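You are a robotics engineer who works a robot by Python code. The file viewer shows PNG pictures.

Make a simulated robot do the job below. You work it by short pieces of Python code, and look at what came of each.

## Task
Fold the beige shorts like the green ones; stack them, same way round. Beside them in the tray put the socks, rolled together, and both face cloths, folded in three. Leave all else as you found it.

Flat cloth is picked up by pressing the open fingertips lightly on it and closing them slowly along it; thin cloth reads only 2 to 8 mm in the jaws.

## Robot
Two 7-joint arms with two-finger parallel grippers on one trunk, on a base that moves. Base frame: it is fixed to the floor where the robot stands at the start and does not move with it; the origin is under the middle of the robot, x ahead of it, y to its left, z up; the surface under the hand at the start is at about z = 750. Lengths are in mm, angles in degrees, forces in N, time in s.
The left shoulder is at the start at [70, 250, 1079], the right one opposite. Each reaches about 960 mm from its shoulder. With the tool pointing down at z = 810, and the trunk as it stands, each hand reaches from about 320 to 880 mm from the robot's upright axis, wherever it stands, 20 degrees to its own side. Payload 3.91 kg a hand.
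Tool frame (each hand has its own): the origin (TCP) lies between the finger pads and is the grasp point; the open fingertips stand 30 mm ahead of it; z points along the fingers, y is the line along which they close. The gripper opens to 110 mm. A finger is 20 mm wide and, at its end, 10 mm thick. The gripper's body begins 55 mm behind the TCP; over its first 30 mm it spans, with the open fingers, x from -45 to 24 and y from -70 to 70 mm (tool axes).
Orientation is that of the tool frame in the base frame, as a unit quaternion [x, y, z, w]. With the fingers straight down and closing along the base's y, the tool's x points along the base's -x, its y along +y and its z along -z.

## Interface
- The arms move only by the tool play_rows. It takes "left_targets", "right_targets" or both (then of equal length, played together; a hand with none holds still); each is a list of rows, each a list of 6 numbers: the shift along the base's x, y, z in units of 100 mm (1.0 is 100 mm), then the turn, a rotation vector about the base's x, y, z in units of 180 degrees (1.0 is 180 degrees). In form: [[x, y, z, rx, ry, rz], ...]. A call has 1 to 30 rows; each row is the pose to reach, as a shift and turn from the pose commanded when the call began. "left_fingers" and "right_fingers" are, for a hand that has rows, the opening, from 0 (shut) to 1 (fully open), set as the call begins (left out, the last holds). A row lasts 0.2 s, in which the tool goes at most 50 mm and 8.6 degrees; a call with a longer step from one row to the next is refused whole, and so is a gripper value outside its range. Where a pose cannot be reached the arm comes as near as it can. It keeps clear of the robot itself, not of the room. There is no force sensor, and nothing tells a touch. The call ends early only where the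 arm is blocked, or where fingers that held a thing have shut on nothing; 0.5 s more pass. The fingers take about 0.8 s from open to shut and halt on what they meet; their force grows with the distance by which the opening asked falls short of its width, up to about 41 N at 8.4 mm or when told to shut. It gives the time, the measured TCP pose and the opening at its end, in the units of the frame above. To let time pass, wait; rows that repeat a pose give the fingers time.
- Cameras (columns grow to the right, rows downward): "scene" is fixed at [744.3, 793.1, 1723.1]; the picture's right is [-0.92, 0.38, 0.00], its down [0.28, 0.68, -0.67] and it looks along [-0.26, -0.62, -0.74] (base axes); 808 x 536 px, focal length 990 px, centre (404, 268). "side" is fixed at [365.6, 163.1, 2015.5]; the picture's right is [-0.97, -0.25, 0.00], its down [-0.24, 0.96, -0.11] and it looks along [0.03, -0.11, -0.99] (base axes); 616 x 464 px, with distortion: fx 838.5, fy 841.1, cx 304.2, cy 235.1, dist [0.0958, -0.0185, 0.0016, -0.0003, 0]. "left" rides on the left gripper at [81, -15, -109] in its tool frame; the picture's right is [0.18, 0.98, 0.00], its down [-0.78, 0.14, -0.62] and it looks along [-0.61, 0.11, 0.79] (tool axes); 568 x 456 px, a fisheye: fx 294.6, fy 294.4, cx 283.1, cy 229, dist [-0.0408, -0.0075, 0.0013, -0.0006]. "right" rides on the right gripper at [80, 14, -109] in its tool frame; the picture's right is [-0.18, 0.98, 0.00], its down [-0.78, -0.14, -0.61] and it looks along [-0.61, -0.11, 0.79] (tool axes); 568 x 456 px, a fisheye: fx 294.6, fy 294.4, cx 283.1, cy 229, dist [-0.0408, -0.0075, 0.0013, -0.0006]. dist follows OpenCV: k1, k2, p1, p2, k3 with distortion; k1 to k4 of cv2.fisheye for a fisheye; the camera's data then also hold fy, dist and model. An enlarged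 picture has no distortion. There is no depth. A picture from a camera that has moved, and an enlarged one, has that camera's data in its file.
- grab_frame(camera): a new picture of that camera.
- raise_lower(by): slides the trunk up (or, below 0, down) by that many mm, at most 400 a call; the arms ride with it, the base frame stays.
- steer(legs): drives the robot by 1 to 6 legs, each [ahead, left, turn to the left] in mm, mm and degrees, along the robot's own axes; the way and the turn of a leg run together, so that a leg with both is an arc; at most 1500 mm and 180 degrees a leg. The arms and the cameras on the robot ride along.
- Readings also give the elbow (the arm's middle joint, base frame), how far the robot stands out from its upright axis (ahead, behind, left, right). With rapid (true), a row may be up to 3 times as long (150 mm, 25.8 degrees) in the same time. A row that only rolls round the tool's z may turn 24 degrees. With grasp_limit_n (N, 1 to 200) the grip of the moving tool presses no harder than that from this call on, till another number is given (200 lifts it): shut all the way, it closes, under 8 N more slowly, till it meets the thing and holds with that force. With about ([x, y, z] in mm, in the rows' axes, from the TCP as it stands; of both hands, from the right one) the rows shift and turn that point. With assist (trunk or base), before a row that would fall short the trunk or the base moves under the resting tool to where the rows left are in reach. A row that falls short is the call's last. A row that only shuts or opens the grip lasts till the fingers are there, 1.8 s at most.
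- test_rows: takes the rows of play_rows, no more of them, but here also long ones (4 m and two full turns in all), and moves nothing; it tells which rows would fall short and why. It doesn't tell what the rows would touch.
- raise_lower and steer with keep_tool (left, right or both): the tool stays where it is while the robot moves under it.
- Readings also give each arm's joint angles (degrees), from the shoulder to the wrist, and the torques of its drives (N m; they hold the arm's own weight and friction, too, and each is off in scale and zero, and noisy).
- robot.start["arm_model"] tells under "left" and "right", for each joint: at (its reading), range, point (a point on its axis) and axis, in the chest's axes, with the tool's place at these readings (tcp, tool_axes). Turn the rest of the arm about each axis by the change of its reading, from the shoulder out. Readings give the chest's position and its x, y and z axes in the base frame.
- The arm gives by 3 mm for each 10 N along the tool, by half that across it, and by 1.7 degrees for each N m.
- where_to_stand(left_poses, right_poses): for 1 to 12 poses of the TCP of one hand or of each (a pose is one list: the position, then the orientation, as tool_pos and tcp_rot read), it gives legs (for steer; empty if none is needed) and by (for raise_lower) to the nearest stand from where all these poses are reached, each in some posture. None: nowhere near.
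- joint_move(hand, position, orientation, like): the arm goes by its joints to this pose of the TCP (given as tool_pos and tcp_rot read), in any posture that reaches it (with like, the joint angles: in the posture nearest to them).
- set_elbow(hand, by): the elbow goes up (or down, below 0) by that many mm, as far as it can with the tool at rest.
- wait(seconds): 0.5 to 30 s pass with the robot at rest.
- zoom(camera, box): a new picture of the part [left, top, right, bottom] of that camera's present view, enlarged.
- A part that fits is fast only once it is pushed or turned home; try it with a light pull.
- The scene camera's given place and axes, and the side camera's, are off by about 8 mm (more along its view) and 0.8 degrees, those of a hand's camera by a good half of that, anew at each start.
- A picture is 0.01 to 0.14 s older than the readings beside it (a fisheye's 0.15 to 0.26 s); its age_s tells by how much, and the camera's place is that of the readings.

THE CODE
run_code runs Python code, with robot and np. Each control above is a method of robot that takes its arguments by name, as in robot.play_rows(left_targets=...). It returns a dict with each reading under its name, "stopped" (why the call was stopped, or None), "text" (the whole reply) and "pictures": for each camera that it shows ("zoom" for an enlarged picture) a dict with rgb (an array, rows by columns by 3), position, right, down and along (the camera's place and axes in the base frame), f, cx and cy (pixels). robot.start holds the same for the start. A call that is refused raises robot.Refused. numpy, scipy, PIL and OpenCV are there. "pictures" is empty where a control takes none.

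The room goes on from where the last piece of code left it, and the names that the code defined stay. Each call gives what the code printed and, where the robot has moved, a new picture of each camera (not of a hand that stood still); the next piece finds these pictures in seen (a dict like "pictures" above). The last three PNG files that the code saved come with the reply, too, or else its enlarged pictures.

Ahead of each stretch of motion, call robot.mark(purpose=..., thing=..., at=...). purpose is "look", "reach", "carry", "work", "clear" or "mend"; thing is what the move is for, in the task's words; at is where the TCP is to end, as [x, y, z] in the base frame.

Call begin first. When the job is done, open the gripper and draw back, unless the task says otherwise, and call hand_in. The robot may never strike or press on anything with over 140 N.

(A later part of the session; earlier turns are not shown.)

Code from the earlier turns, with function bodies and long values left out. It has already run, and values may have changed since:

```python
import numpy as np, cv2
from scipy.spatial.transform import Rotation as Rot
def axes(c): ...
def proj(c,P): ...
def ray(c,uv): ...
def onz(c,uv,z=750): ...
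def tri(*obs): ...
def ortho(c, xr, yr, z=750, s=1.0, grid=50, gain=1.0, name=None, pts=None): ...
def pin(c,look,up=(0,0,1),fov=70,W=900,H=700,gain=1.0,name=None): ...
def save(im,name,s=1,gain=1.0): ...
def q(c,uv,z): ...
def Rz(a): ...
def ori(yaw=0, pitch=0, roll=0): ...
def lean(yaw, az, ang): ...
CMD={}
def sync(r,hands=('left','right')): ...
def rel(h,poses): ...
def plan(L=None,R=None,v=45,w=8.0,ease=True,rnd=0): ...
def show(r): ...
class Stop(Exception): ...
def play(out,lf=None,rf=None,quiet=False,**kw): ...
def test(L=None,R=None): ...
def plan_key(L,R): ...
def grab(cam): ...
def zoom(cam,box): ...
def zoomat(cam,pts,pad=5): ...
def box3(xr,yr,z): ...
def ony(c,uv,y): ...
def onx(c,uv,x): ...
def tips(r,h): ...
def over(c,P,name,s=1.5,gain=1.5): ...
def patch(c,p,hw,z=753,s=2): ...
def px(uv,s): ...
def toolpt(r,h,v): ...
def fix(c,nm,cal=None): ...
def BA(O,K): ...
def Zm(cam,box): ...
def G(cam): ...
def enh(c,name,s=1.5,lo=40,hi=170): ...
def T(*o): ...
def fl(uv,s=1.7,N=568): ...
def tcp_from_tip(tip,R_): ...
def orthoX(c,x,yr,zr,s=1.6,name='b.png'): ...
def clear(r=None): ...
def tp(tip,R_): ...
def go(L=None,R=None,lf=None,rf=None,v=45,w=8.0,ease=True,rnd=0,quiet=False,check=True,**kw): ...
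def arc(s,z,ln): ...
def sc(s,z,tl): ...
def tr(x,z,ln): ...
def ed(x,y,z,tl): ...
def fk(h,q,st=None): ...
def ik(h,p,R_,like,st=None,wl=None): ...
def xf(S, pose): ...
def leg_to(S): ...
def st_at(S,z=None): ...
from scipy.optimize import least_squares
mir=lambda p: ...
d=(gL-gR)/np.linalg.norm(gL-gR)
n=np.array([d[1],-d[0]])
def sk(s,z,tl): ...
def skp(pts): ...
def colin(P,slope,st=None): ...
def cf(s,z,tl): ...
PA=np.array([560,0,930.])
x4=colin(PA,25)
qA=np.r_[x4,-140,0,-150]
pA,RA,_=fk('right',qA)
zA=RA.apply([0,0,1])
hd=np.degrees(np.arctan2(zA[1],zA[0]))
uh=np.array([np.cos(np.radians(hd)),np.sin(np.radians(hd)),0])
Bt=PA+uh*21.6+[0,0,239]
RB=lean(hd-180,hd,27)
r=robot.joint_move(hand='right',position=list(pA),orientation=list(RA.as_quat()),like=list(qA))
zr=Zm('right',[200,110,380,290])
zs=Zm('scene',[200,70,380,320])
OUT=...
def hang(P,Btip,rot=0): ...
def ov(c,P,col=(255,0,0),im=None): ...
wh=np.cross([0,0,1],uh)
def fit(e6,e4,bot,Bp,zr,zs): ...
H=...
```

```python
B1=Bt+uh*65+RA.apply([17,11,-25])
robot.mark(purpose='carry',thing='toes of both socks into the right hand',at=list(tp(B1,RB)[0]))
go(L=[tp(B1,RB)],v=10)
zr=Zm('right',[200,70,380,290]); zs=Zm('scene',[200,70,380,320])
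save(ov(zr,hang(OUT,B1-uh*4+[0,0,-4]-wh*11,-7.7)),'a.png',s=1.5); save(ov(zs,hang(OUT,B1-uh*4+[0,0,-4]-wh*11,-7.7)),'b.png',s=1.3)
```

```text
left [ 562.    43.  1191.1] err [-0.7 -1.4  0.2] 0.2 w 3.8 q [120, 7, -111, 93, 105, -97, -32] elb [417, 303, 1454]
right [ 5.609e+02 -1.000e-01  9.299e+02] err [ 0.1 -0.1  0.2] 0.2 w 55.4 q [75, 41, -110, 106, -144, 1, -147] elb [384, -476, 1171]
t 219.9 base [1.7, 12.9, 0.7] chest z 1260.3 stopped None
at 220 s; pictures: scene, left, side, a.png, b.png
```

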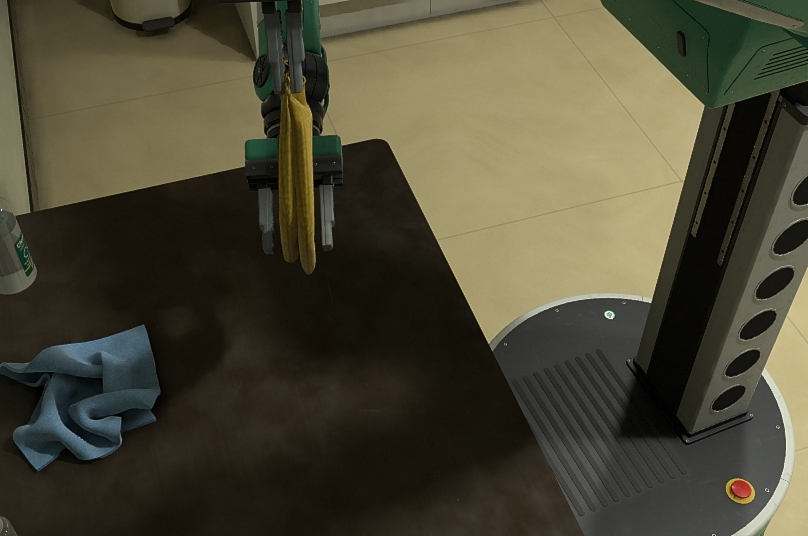

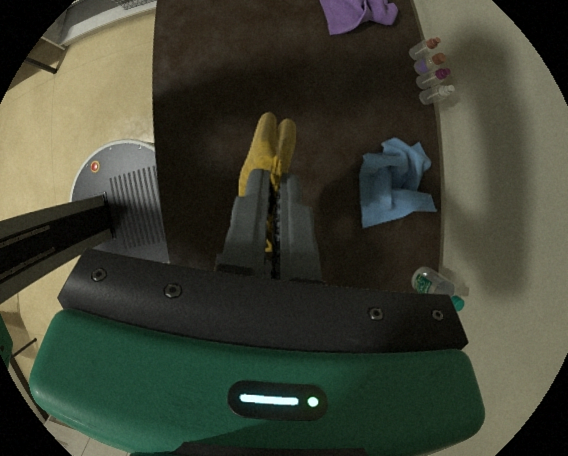

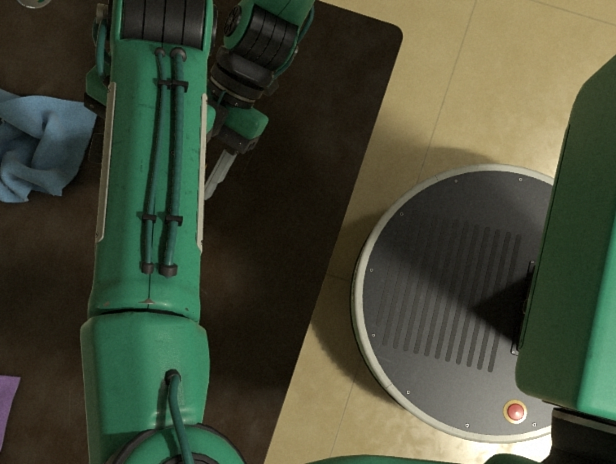

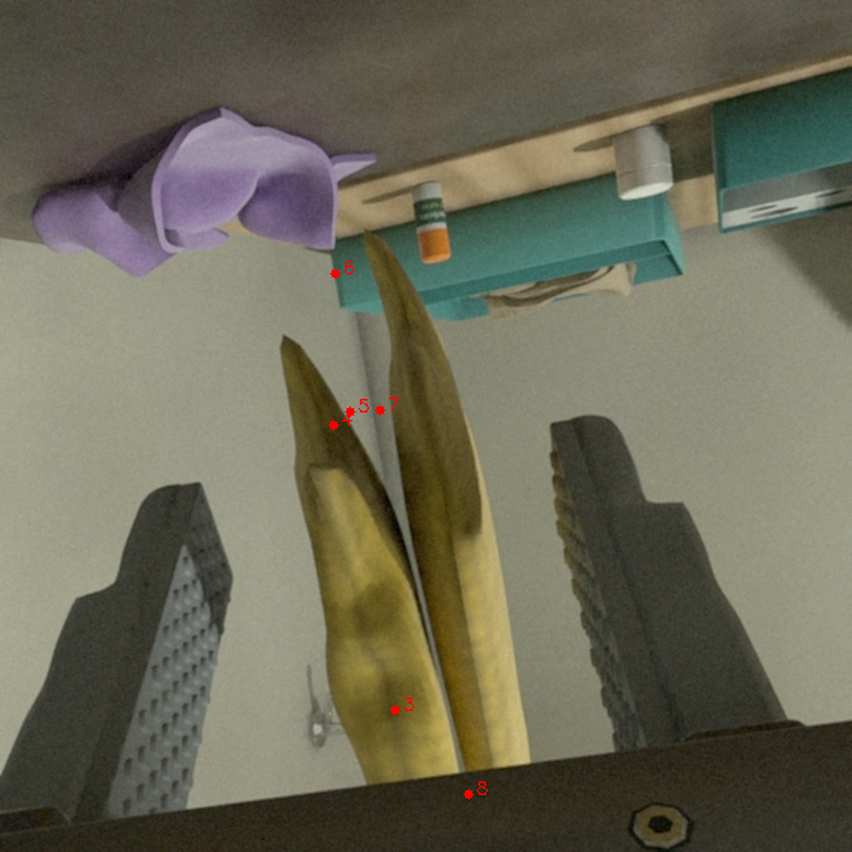

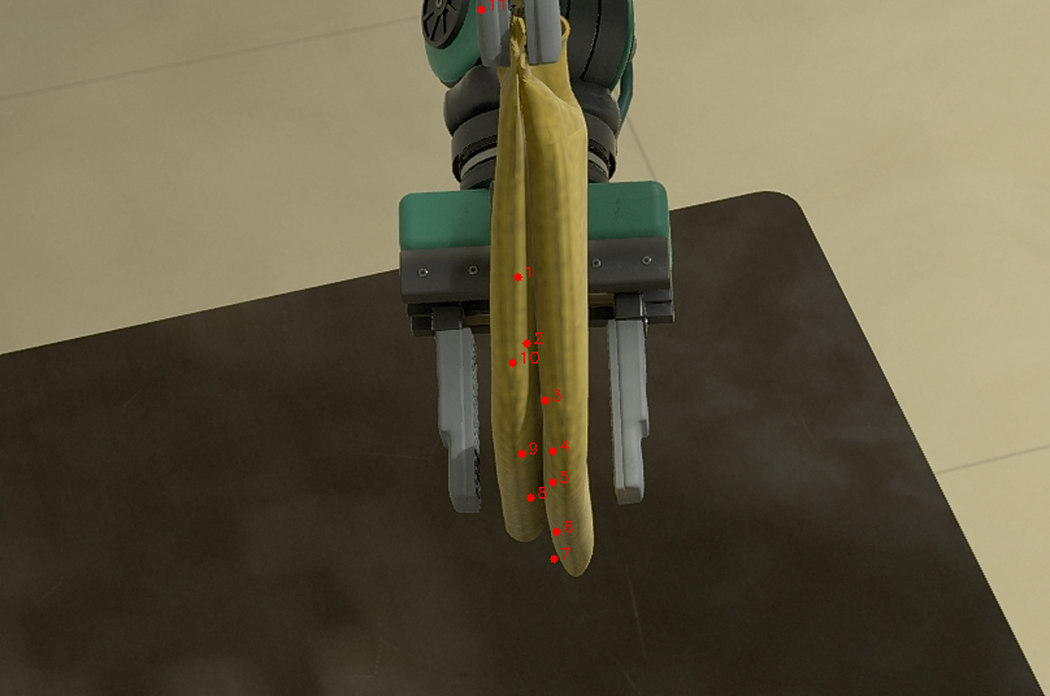

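```python
robot.mark(purpose='work',thing='socks: roll them together',at=list(PA))
pA,RA=CMD['right']
go(R=[(pA,RA)],rf=0,grasp_limit_n=35)
b0=RA.inv().apply(B1-pA); print(b0)
cor=np.array([-122.,-2]); Lg=np.linalg.norm(b0[[0,2]]-cor); be0=np.degrees(np.arctan2(cor[1]-b0[2],cor[0]-b0[0])); print(Lg,be0)
def sphi(ph): return np.interp(ph,[0,45,90,360,450,540,630],[0,5,15.5,119,161,207,252])
def hphi(ph): return np.interp(ph,[0,90,135,360,450,630],[0,14,20,23,27,30])
def Bpose(ph,be,tl,ds=0):
    s=sphi(ph)+ds; vc=-cor[0]-s; b=np.radians(be)
    if vc>=0: v=vc+Lg*np.cos(b); z=cor[1]-Lg*np.sin(b)
    else: v=(Lg+vc)*np.cos(b); z=cor[1]-Lg*np.sin(b)
    return tp(pA+RA.apply([-v,-hphi(ph),z]),lean(hd-180,hd,tl))
def Apose(ph): return (pA,RA*Rz(ph))
phs=np.arange(20,621,20)
t=robot.test_rows(right_targets=rel('right',[Apose(p) for p in phs[:30]])); print(t['text'][:600])
zr=Zm('right',[200,70,380,290]); save(zr,'a.png',s=1.3)
```

```text
left [ 562.1   43.  1191.3] err [-0.6 -1.4  0.4] 0.2 w 3.8 q [120, 7, -111, 93, 105, -97, -32] elb [417, 303, 1454]
right [ 5.607e+02 -7.000e-01  9.300e+02] err [-0.1 -0.7  0.3] 0.2 w 3.6 q [75, 41, -110, 106, -144, 0, -147] elb [384, -476, 1172]
t 222.2 base [1.7, 12.9, 0.7] chest z 1260.3 stopped None
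[-236.47696489   12.32521662  -47.33126788]
123.12554299182587 21.60286906005255
right hand would fall short: row 10, 11, 12, 13, 14, 15, 16, 28, 29, 30 (row 10: joint 5, 7 at its end (1 is at the shoulder); short by 2.0 mm and 113.0 degrees; another posture of the arm reaches the last pose; with assist the robot looks for a place from which the rows are in reach)
at 223 s; pictures: scene, right, side, a.png
```

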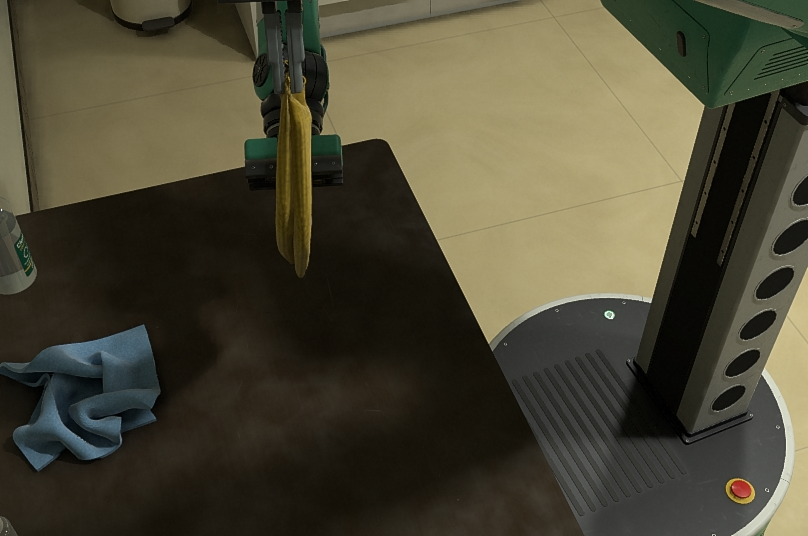

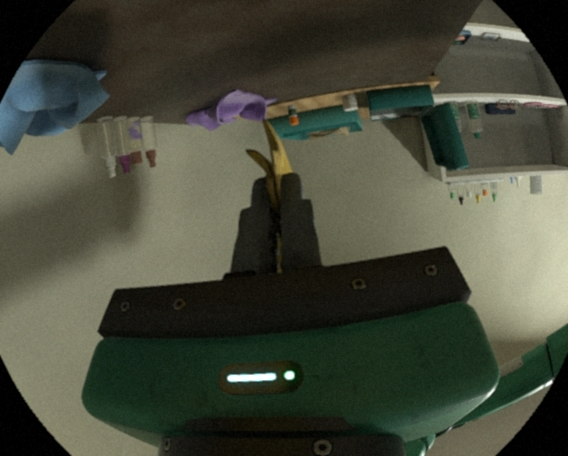

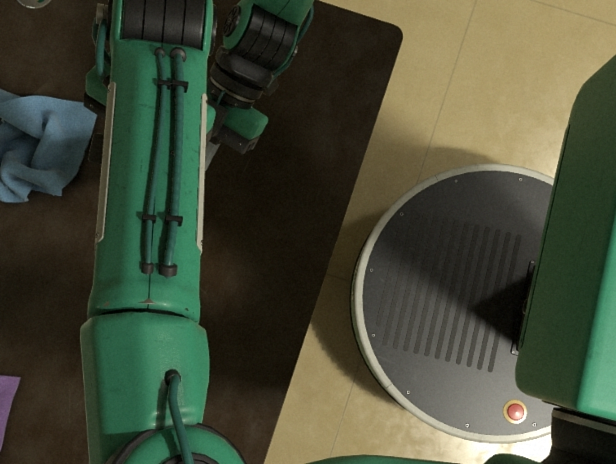

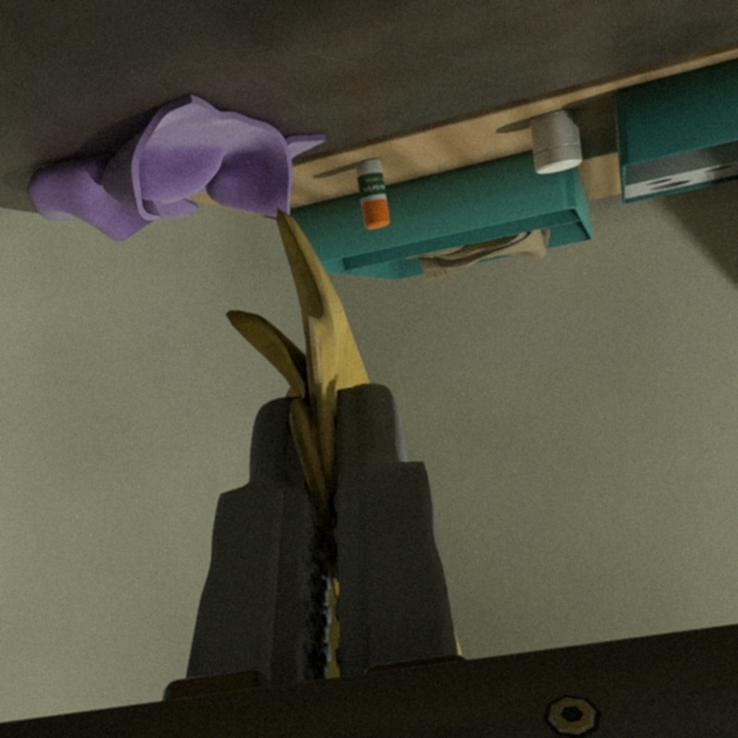

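```python
zA=RA.apply([0,0,1])
t=robot.test_rows(right_targets=[[0,0,0,*(zA*p/180)] for p in np.arange(20,601,20)]); print(t['text'][:600])
Ls=[Bpose(p,b,tl) for p,b,tl in [(90,21.6,27),(180,21.6,27),(270,5,5),(360,-12,-20),(420,-12,-20)]]
t=robot.test_rows(right_targets=[[0,0,0,*(zA*p/180)] for p in (90,180,270,360,420)],left_targets=rel('left',Ls)); print(t['text'][:600]); print([p.round() for p,_ in Ls])
```

```text
Traceback (most recent call last):
  File "code111", line 2, in <module>
    t=robot.test_rows(right_targets=[[0,0,0,*(zA*p/180)] for p in np.arange(20,601,20)]); print(t['text'][:600])
Refused: 2.3017500064175453 is not a number from -2.22222 to 2.22222
at 223 s; pictures: none, as the robot has not moved
```

```python
t=robot.test_rows(right_targets=[[0,0,0,*(zA*p/180)] for p in np.arange(20,461,20)]); print(t['text'][:600])
Ls=[Bpose(p,b,tl) for p,b,tl in [(90,21.6,27),(180,21.6,27),(270,5,5),(360,-12,-20),(420,-12,-20)]]
t=robot.test_rows(right_targets=[[0,0,0,*(zA*p/180)] for p in (90,180,270,360,420)],left_targets=rel('left',Ls)); print(t['text'][:600]); print([p.round() for p,_ in Ls])
```

```text
every row is in reach
every row is in reach
[array([ 586.,   30., 1177.]), array([ 587.,   14., 1145.]), array([ 598.,   44., 1110.]), array([ 609.,   72., 1060.]), array([ 608.,   61., 1035.])]
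at 223 s; pictures: scene, side
```

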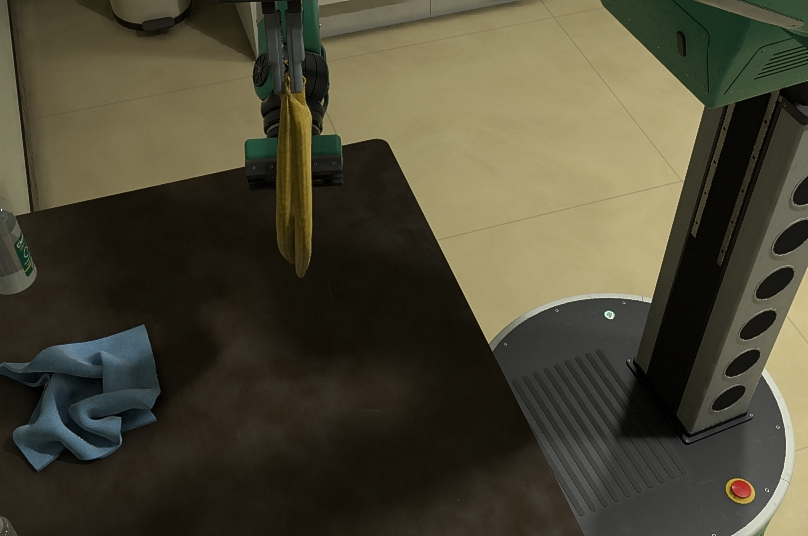

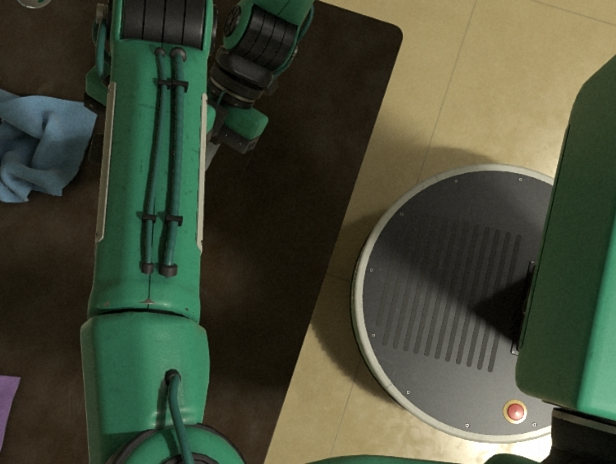

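```python
def wind(p0,p1,Bf,step=15,**kw):
    N=int(round(abs(p1-p0)/step)); ps=np.linspace(p0,p1,N+1)[1:]
    e0=CMD['left'][0]-Bf(p0)[0]
    out={'right':[Apose(p) for p in ps],'left':[(Bf(p)[0]+e0*max(0,1-(i+1)/(0.6*N)),Bf(p)[1]) for i,p in enumerate(ps)]}
    return play(out,**kw)
def views():
    zs=fix(zoomat('scene',[pA+np.array([a,b,c]) for a in(-90,90) for b in (-40,120) for c in (-60,130)]),'scene'); save(zs,'s.png',gain=1.5,s=1.3)
    zr=Zm('right',[170,60,400,290]); zl=Zm('left',[170,60,400,290]); save(np.hstack([zr['rgb'],zl['rgb']]),'h.png',gain=1.5,s=1.3)
    return zs,zr,zl
wind(0,165,lambda p:Bpose(p,21.6,27))
v_=views()
```

```text
left [ 587.2   14.3 1150.9] err [-0.9 -2.4  0.2] 0.2 w 3.8 q [115, 2, -112, 86, 103, -95, -33] elb [435, 269, 1424]
right [562.2  -1.1 929.1] err [ 1.4 -1.1 -0.6] 0.1 w 3.6 q [80, 39, -117, 105, -88, -5, -34] elb [397, -466, 1198]
t 225.8 base [1.7, 12.9, 0.7] chest z 1261.0 stopped None
at 227 s; pictures: scene, right, left, side, s.png, h.png
```

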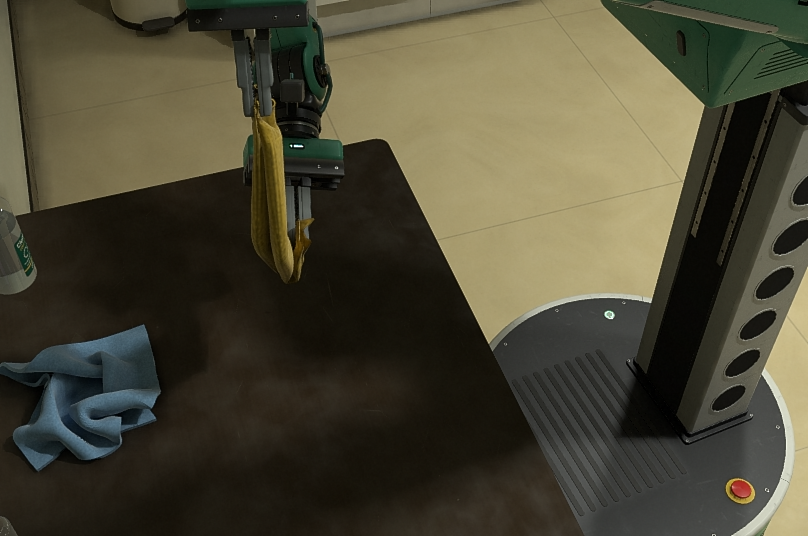

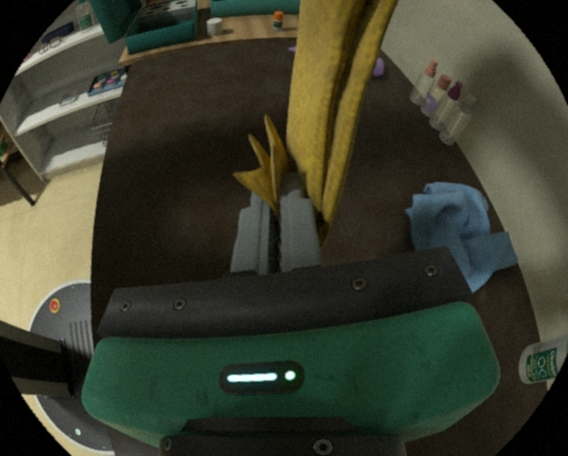

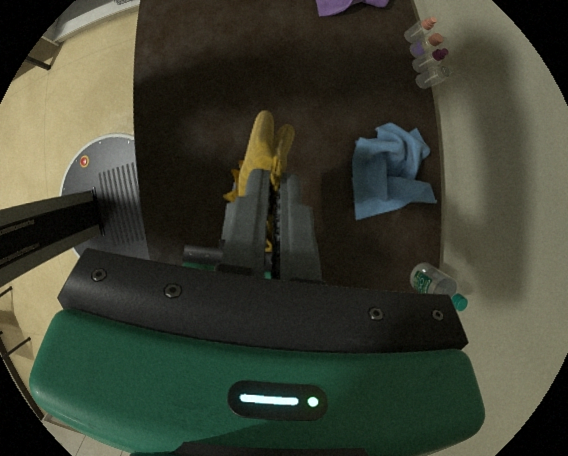

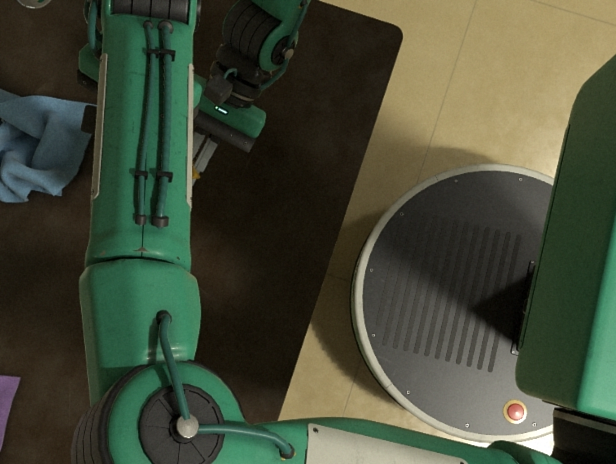

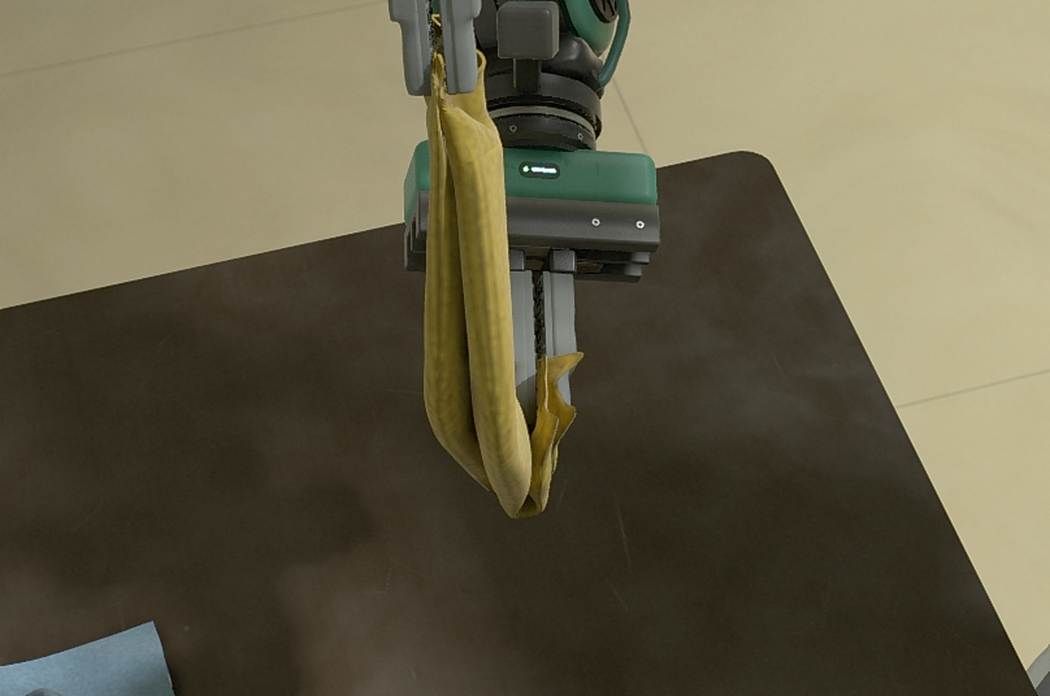

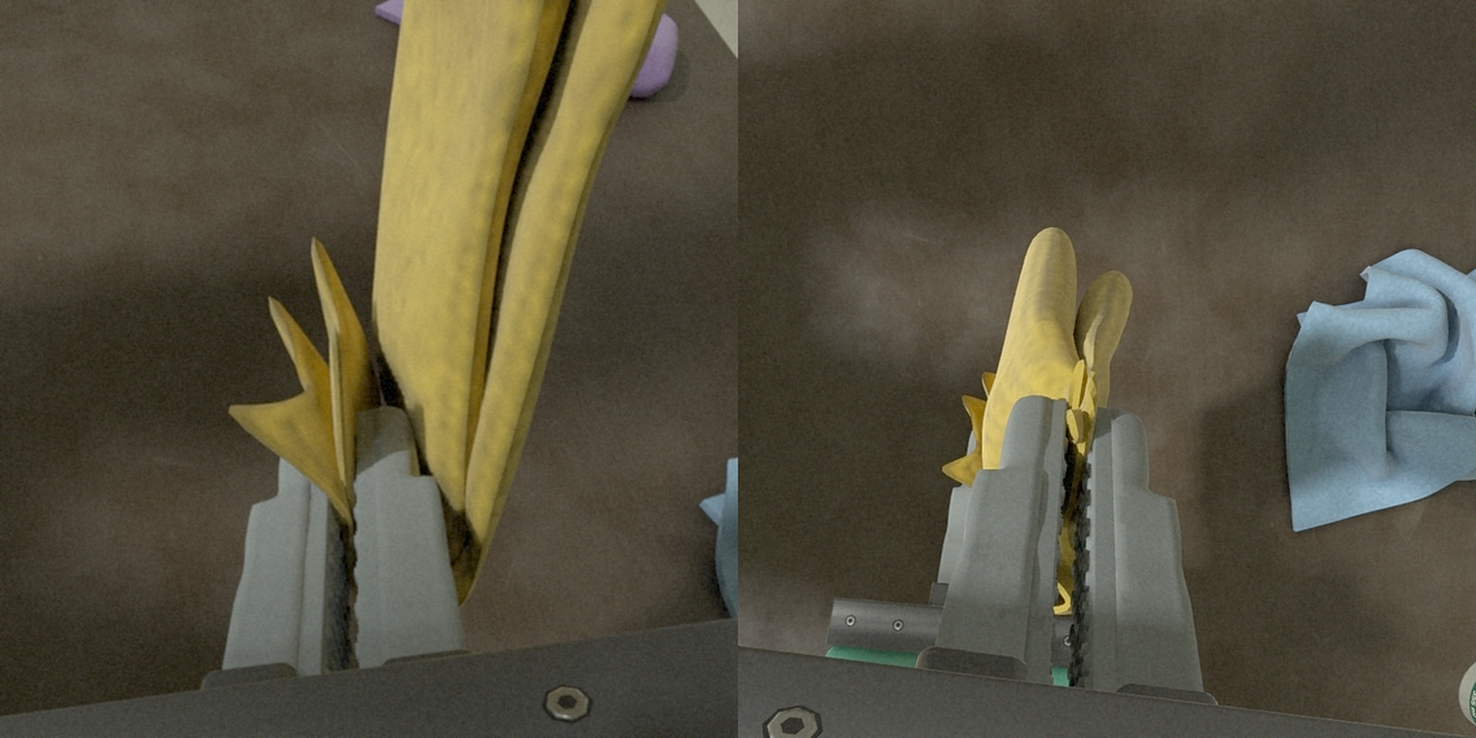

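```python
wind(165,285,lambda p:Bpose(p,np.interp(p,[165,285],[21.6,8]),np.interp(p,[165,285],[27,10])))
v_=views()
```

```text
left [ 594.4   31.5 1107. ] err [-0.6 -1.6  0.3] 0.2 w 3.8 q [109, 12, -110, 90, 103, -83, -36] elb [443, 335, 1384]
right [ 5.608e+02 -5.000e-01  9.303e+02] err [ 0.  -0.5  0.6] 0.4 w 3.6 q [76, 40, -111, 106, -36, -1, 31] elb [387, -474, 1177]
t 229.9 base [1.7, 12.9, 0.7] chest z 1260.4 stopped None
at 230 s; pictures: scene, right, left, side, s.png, h.png
```

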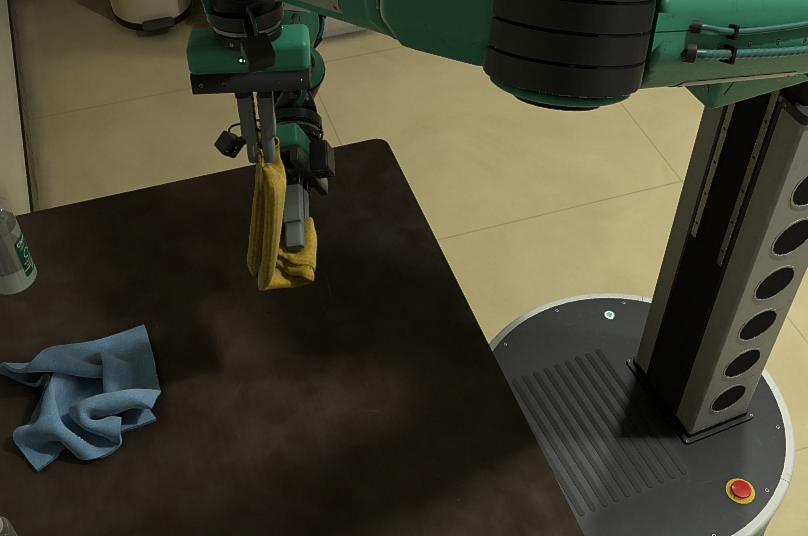

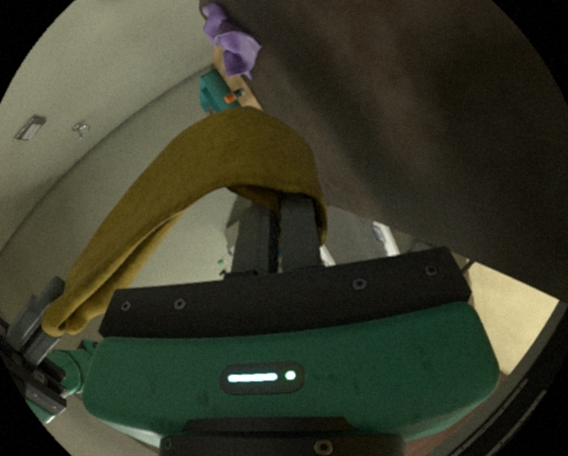

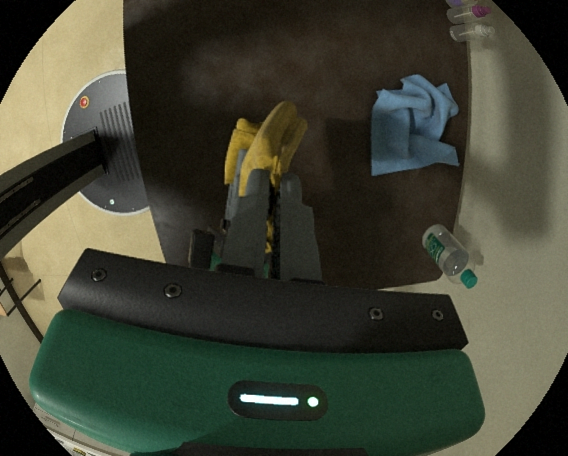

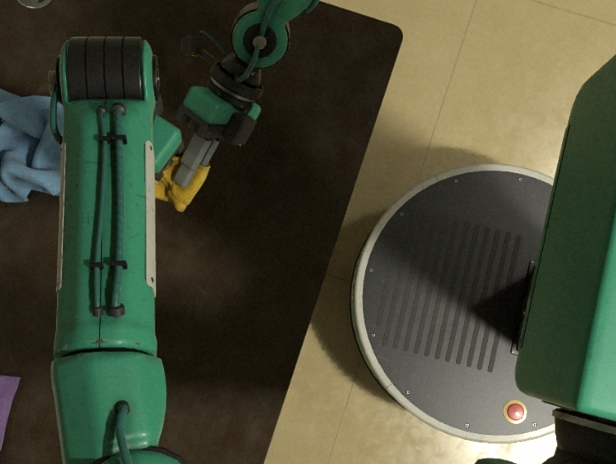

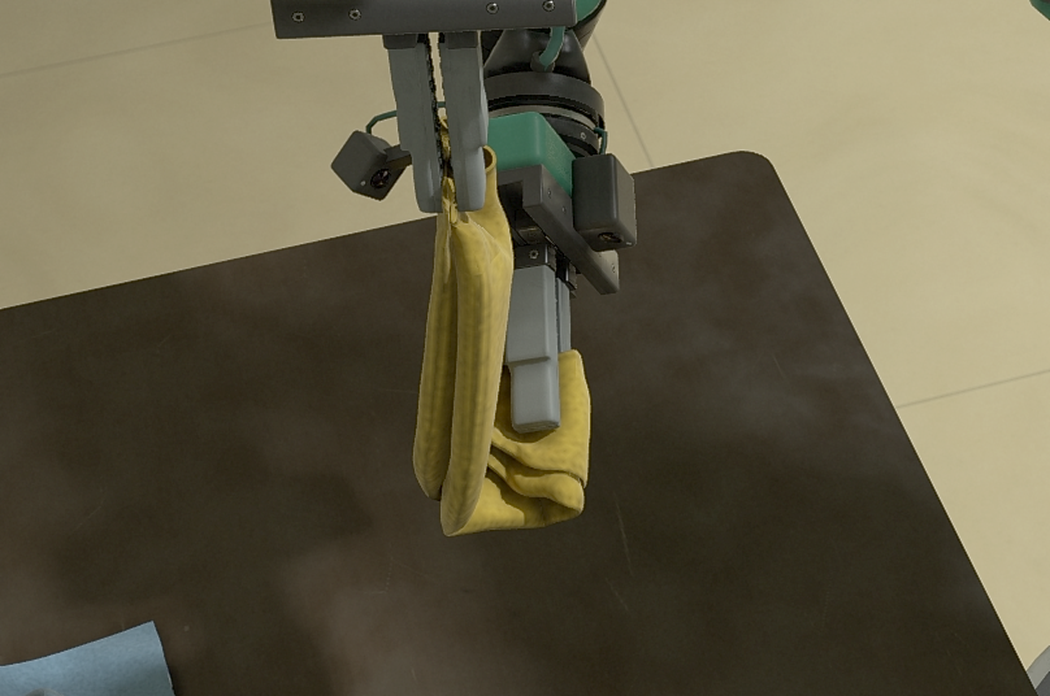

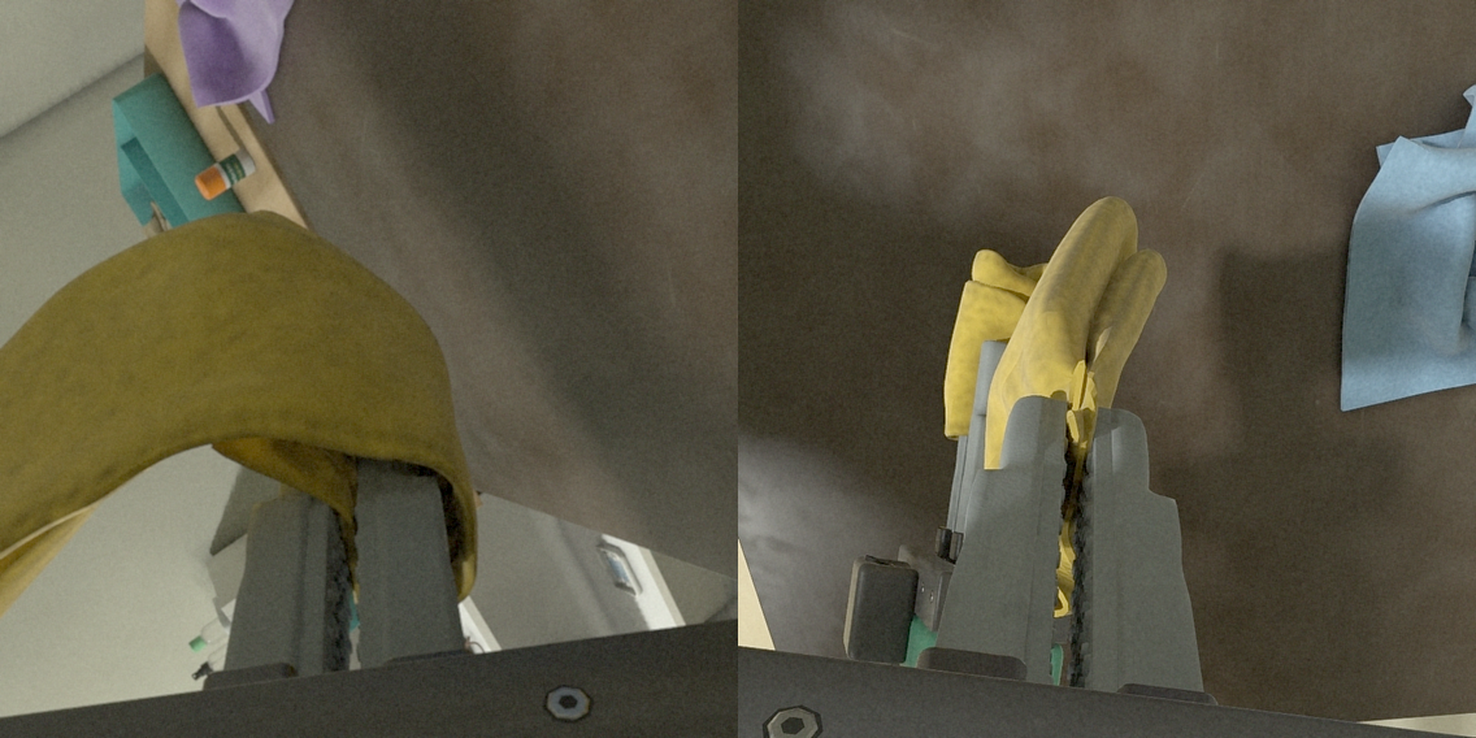

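```python
wind(285,390,lambda p:Bpose(p,np.interp(p,[285,390],[8,-6]),np.interp(p,[285,390],[10,-10]),ds=np.interp(p,[285,390],[0,-5])))
v_=views()
```

```text
left [ 603.3   52.4 1060.8] err [-0.6 -1.   0.5] 0.2 w 3.8 q [100, 22, -105, 91, 106, -71, -44] elb [439, 406, 1322]
right [ 5.608e+02 -2.000e-01  9.304e+02] err [ 0.  -0.2  0.7] 0.2 w 3.6 q [75, 40, -110, 105, 18, 0, 81] elb [385, -475, 1175]
t 232.3 base [1.7, 12.9, 0.7] chest z 1262.1 stopped None
at 233 s; pictures: scene, right, left, side, s.png, h.png
```

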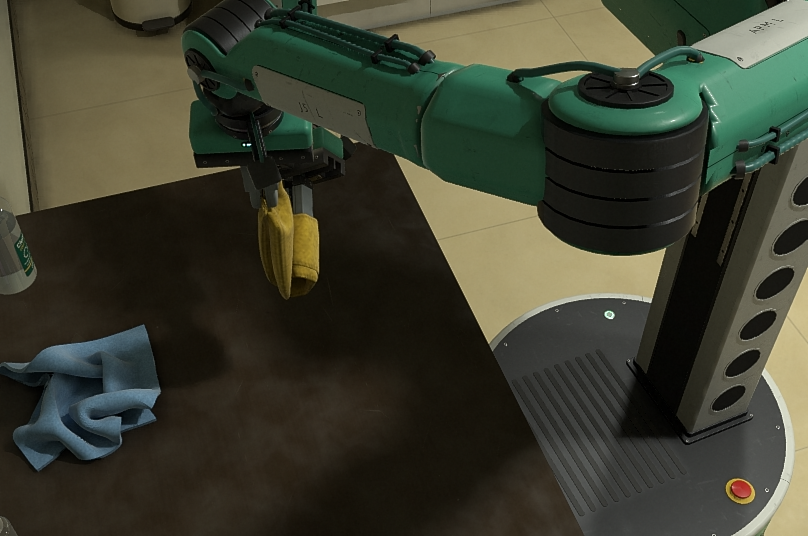

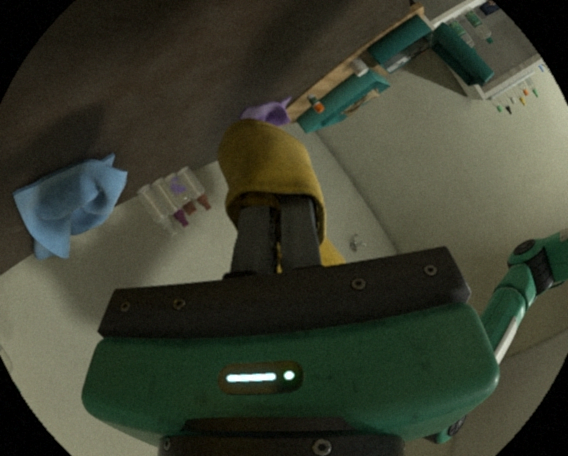

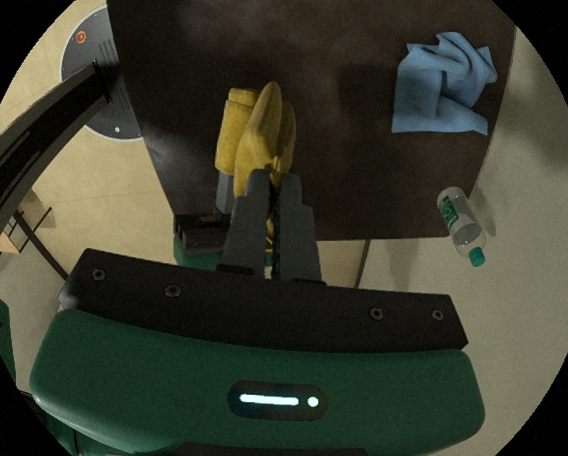

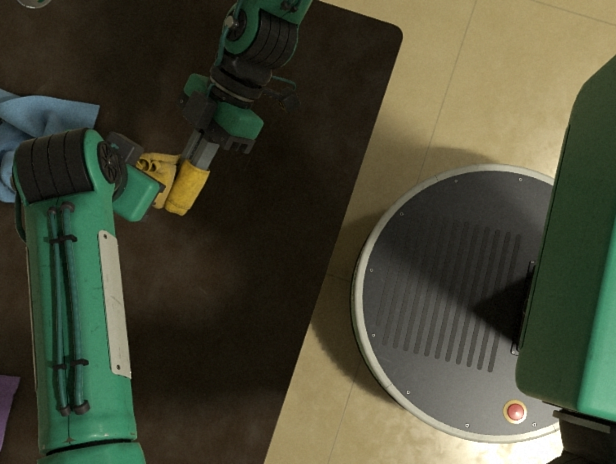

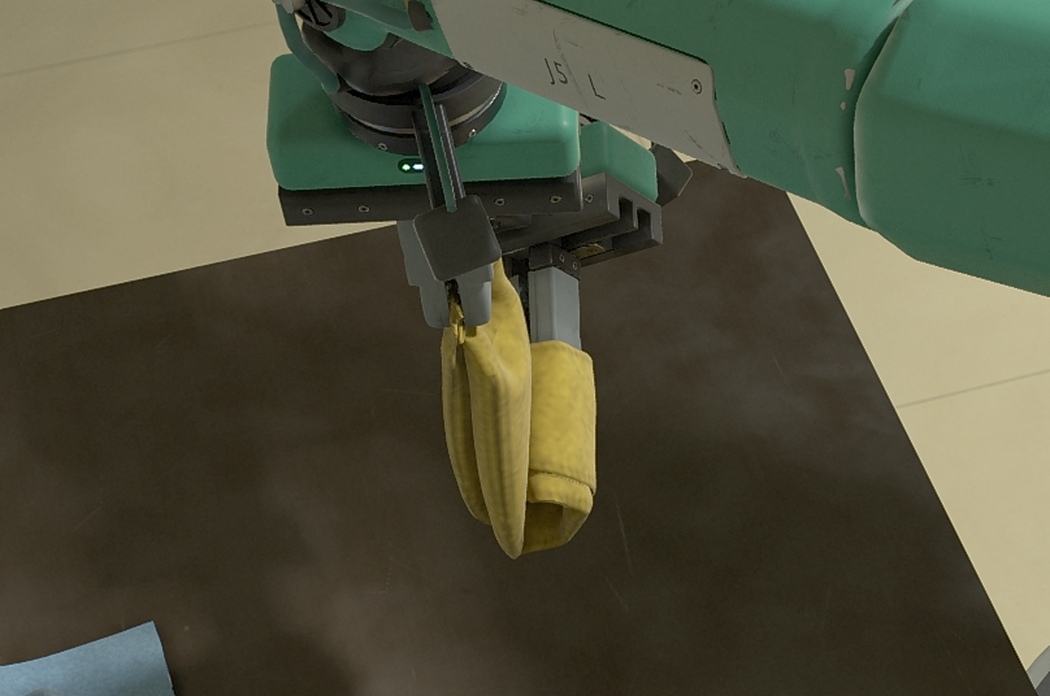

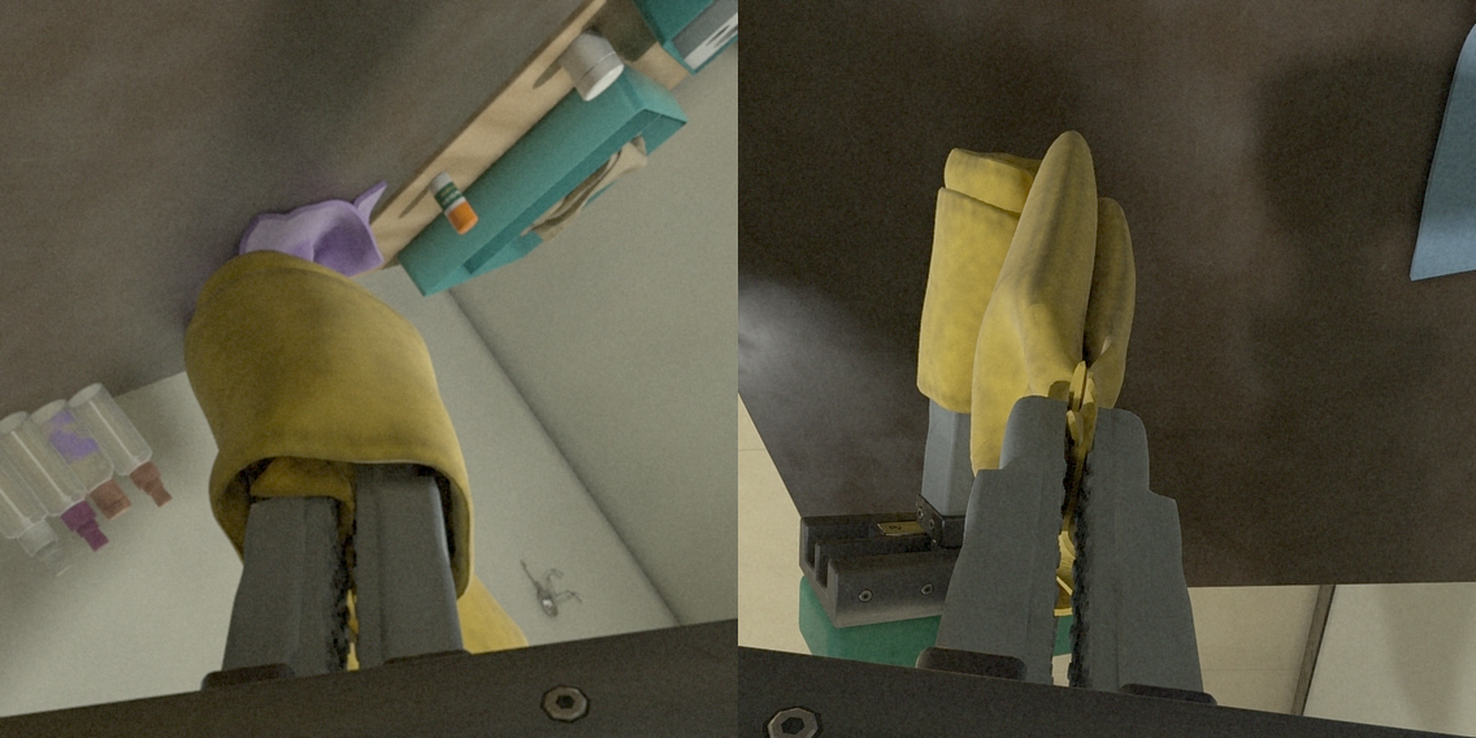

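```python
zB=RA.inv().apply(tp(CMD['left'][0],CMD['left'][1])[0]*0+CMD['left'][0]+CMD['left'][1].apply([0,0,30])-pA); print(zB)
def Borb(ph,ps,tl,z):
    v=-zB[0]-np.radians(ph-390+ps)*26.0
    Rr=Rot.from_rotvec(zA*np.radians(-ps*0.55))
    return tp(pA+RA.apply(Rz(-ps).apply([-v,-25,z])),Rr*lean(hd-180,hd,tl))
f=lambda p:Borb(p,np.interp(p,[390,400,480],[0,0,90]),np.interp(p,[390,480],[-10,-20]),np.interp(p,[390,480],[zB[2],17]))
ps_=np.arange(400,481,10)
t=robot.test_rows(right_targets=rel('right',[Apose(p) for p in ps_]),left_targets=rel('left',[f(p) for p in ps_])); print(t['text'][:500])
if 'every row' in t['text']:
    wind(390,480,f,step=7.5)
    v_=views()
```

```text
[-116.48391701  -24.33333333   10.8701238 ]
every row is in reach
left [515.6  46.5 963.5] err [-0.3 -1.5 -0.5] 0.1 w 3.5 q [78, 34, -110, 126, 12, -59, 23] elb [397, 482, 1187]
right [561.4   0.  929.4] err [ 0.6  0.  -0.3] 0.2 w 3.6 q [75, 40, -110, 105, 65, 0, 125] elb [385, -475, 1173]
t 236.7 base [1.7, 12.9, 0.7] chest z 1261.7 stopped None
at 237 s; pictures: scene, right, left, side, s.png, h.png
```

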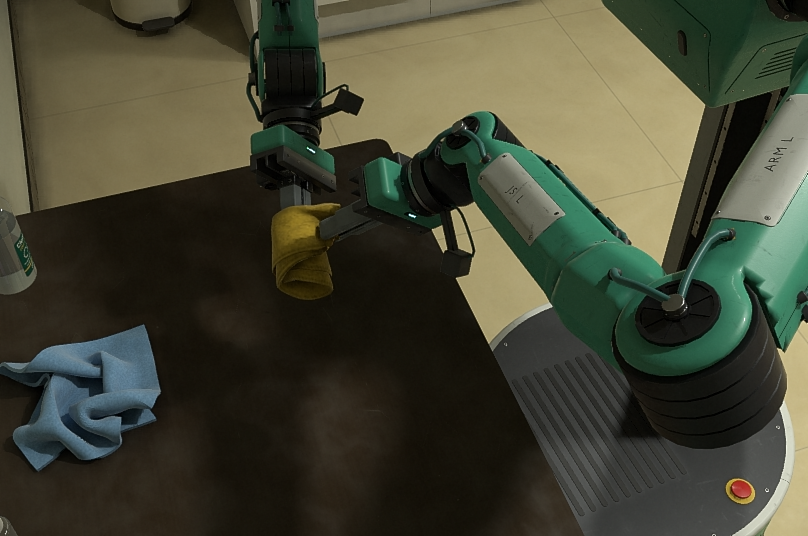

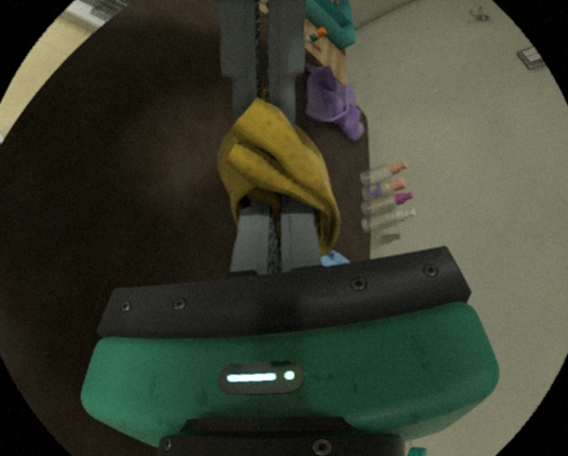

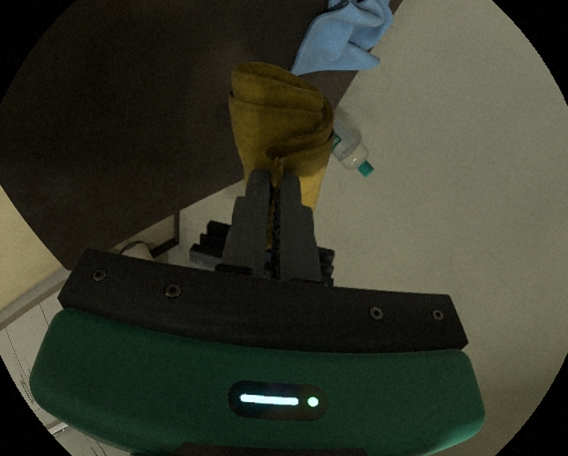

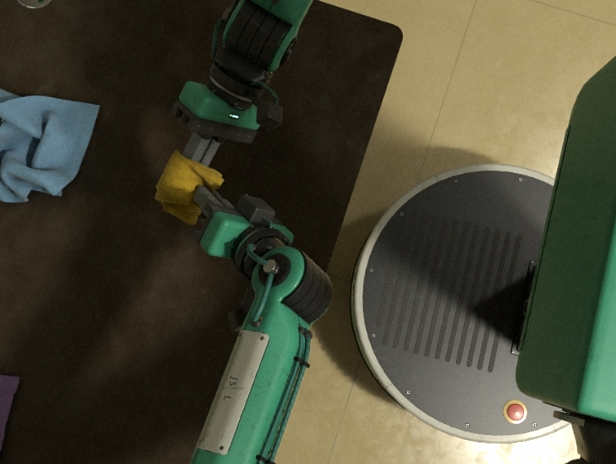

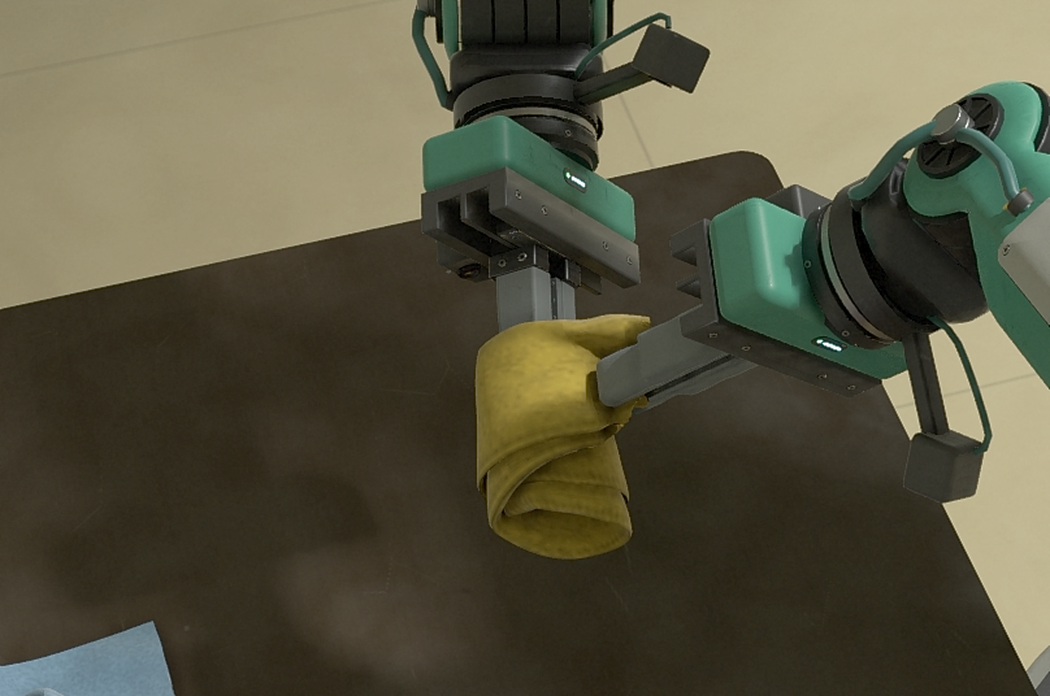

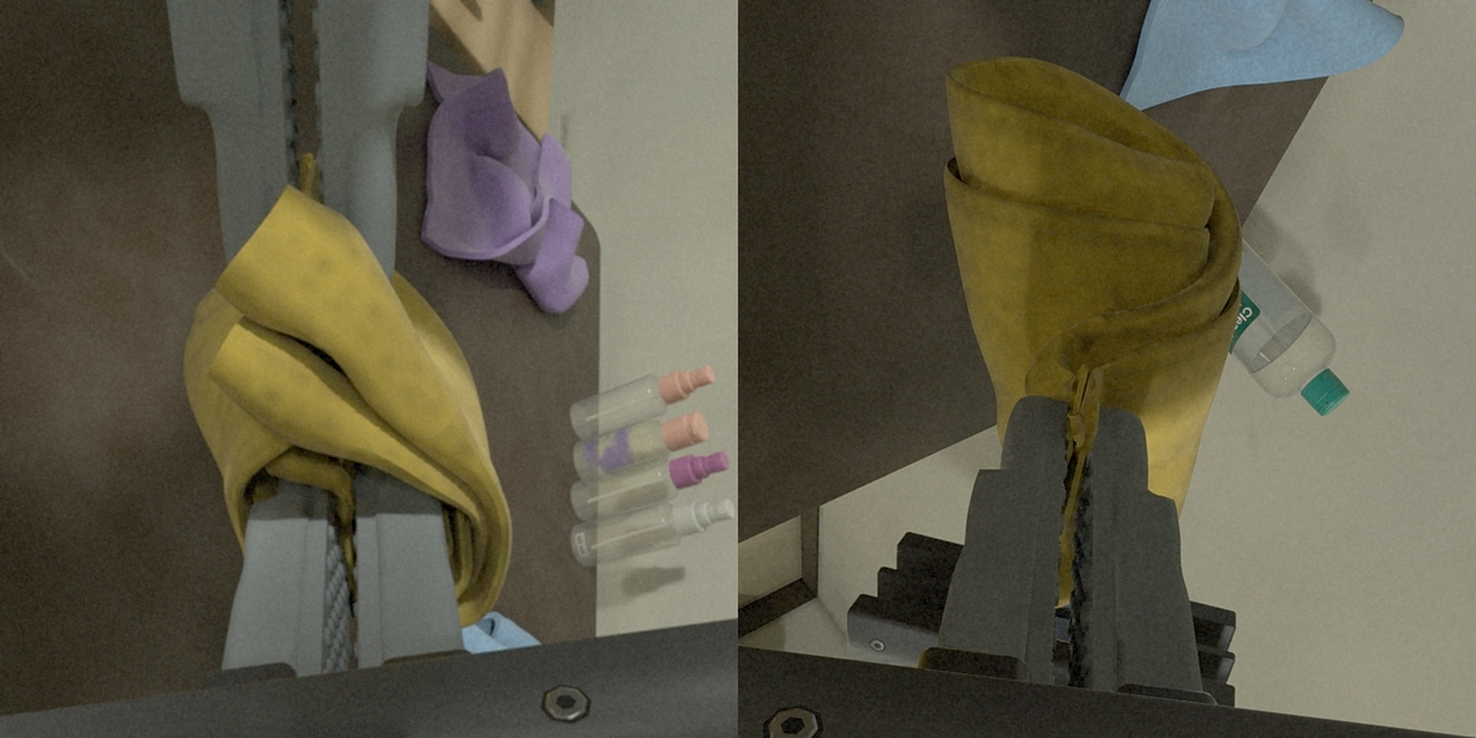

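```python
p_,R_=CMD['left']; tipB=p_+R_.apply([0,0,30]); tb=RA.inv().apply(tipB-pA); print(tb)
t2=pA+RA.apply([-14,43,29])
go(L=[tp(t2,R_)],R=[Apose(465)],v=8,w=5,quiet=True)
robot.mark(purpose='reach',thing='sock roll, free end',at=list(pA+RA.apply([-14,0,46])))
go(L=[tp(t2,R_)],lf=0.2,quiet=True)
RP=lean(hd-180,hd,-25)
go(L=[tp(t2-R_.apply([0,0,30]),R_),tp(pA+RA.apply([-70,10,46]),RP)],v=[15,30],rnd=1)
v_=views()
```

```text
[-25.          34.80250802  17.        ]
left [ 577.4   81.2 1001.2] err [ 0.2 -1.6  0.1] 0.2 w 21.6 q [98, 30, -115, 96, 117, -53, -56] elb [418, 456, 1306]
right [5.610e+02 2.000e-01 9.295e+02] err [ 0.2  0.2 -0.2] 0.4 w 3.6 q [75, 40, -110, 105, 58, 0, 117] elb [384, -475, 1173]
t 242.2 base [1.7, 12.9, 0.7] chest z 1262.5 stopped None
at 244 s; pictures: scene, right, left, side, s.png, h.png
```

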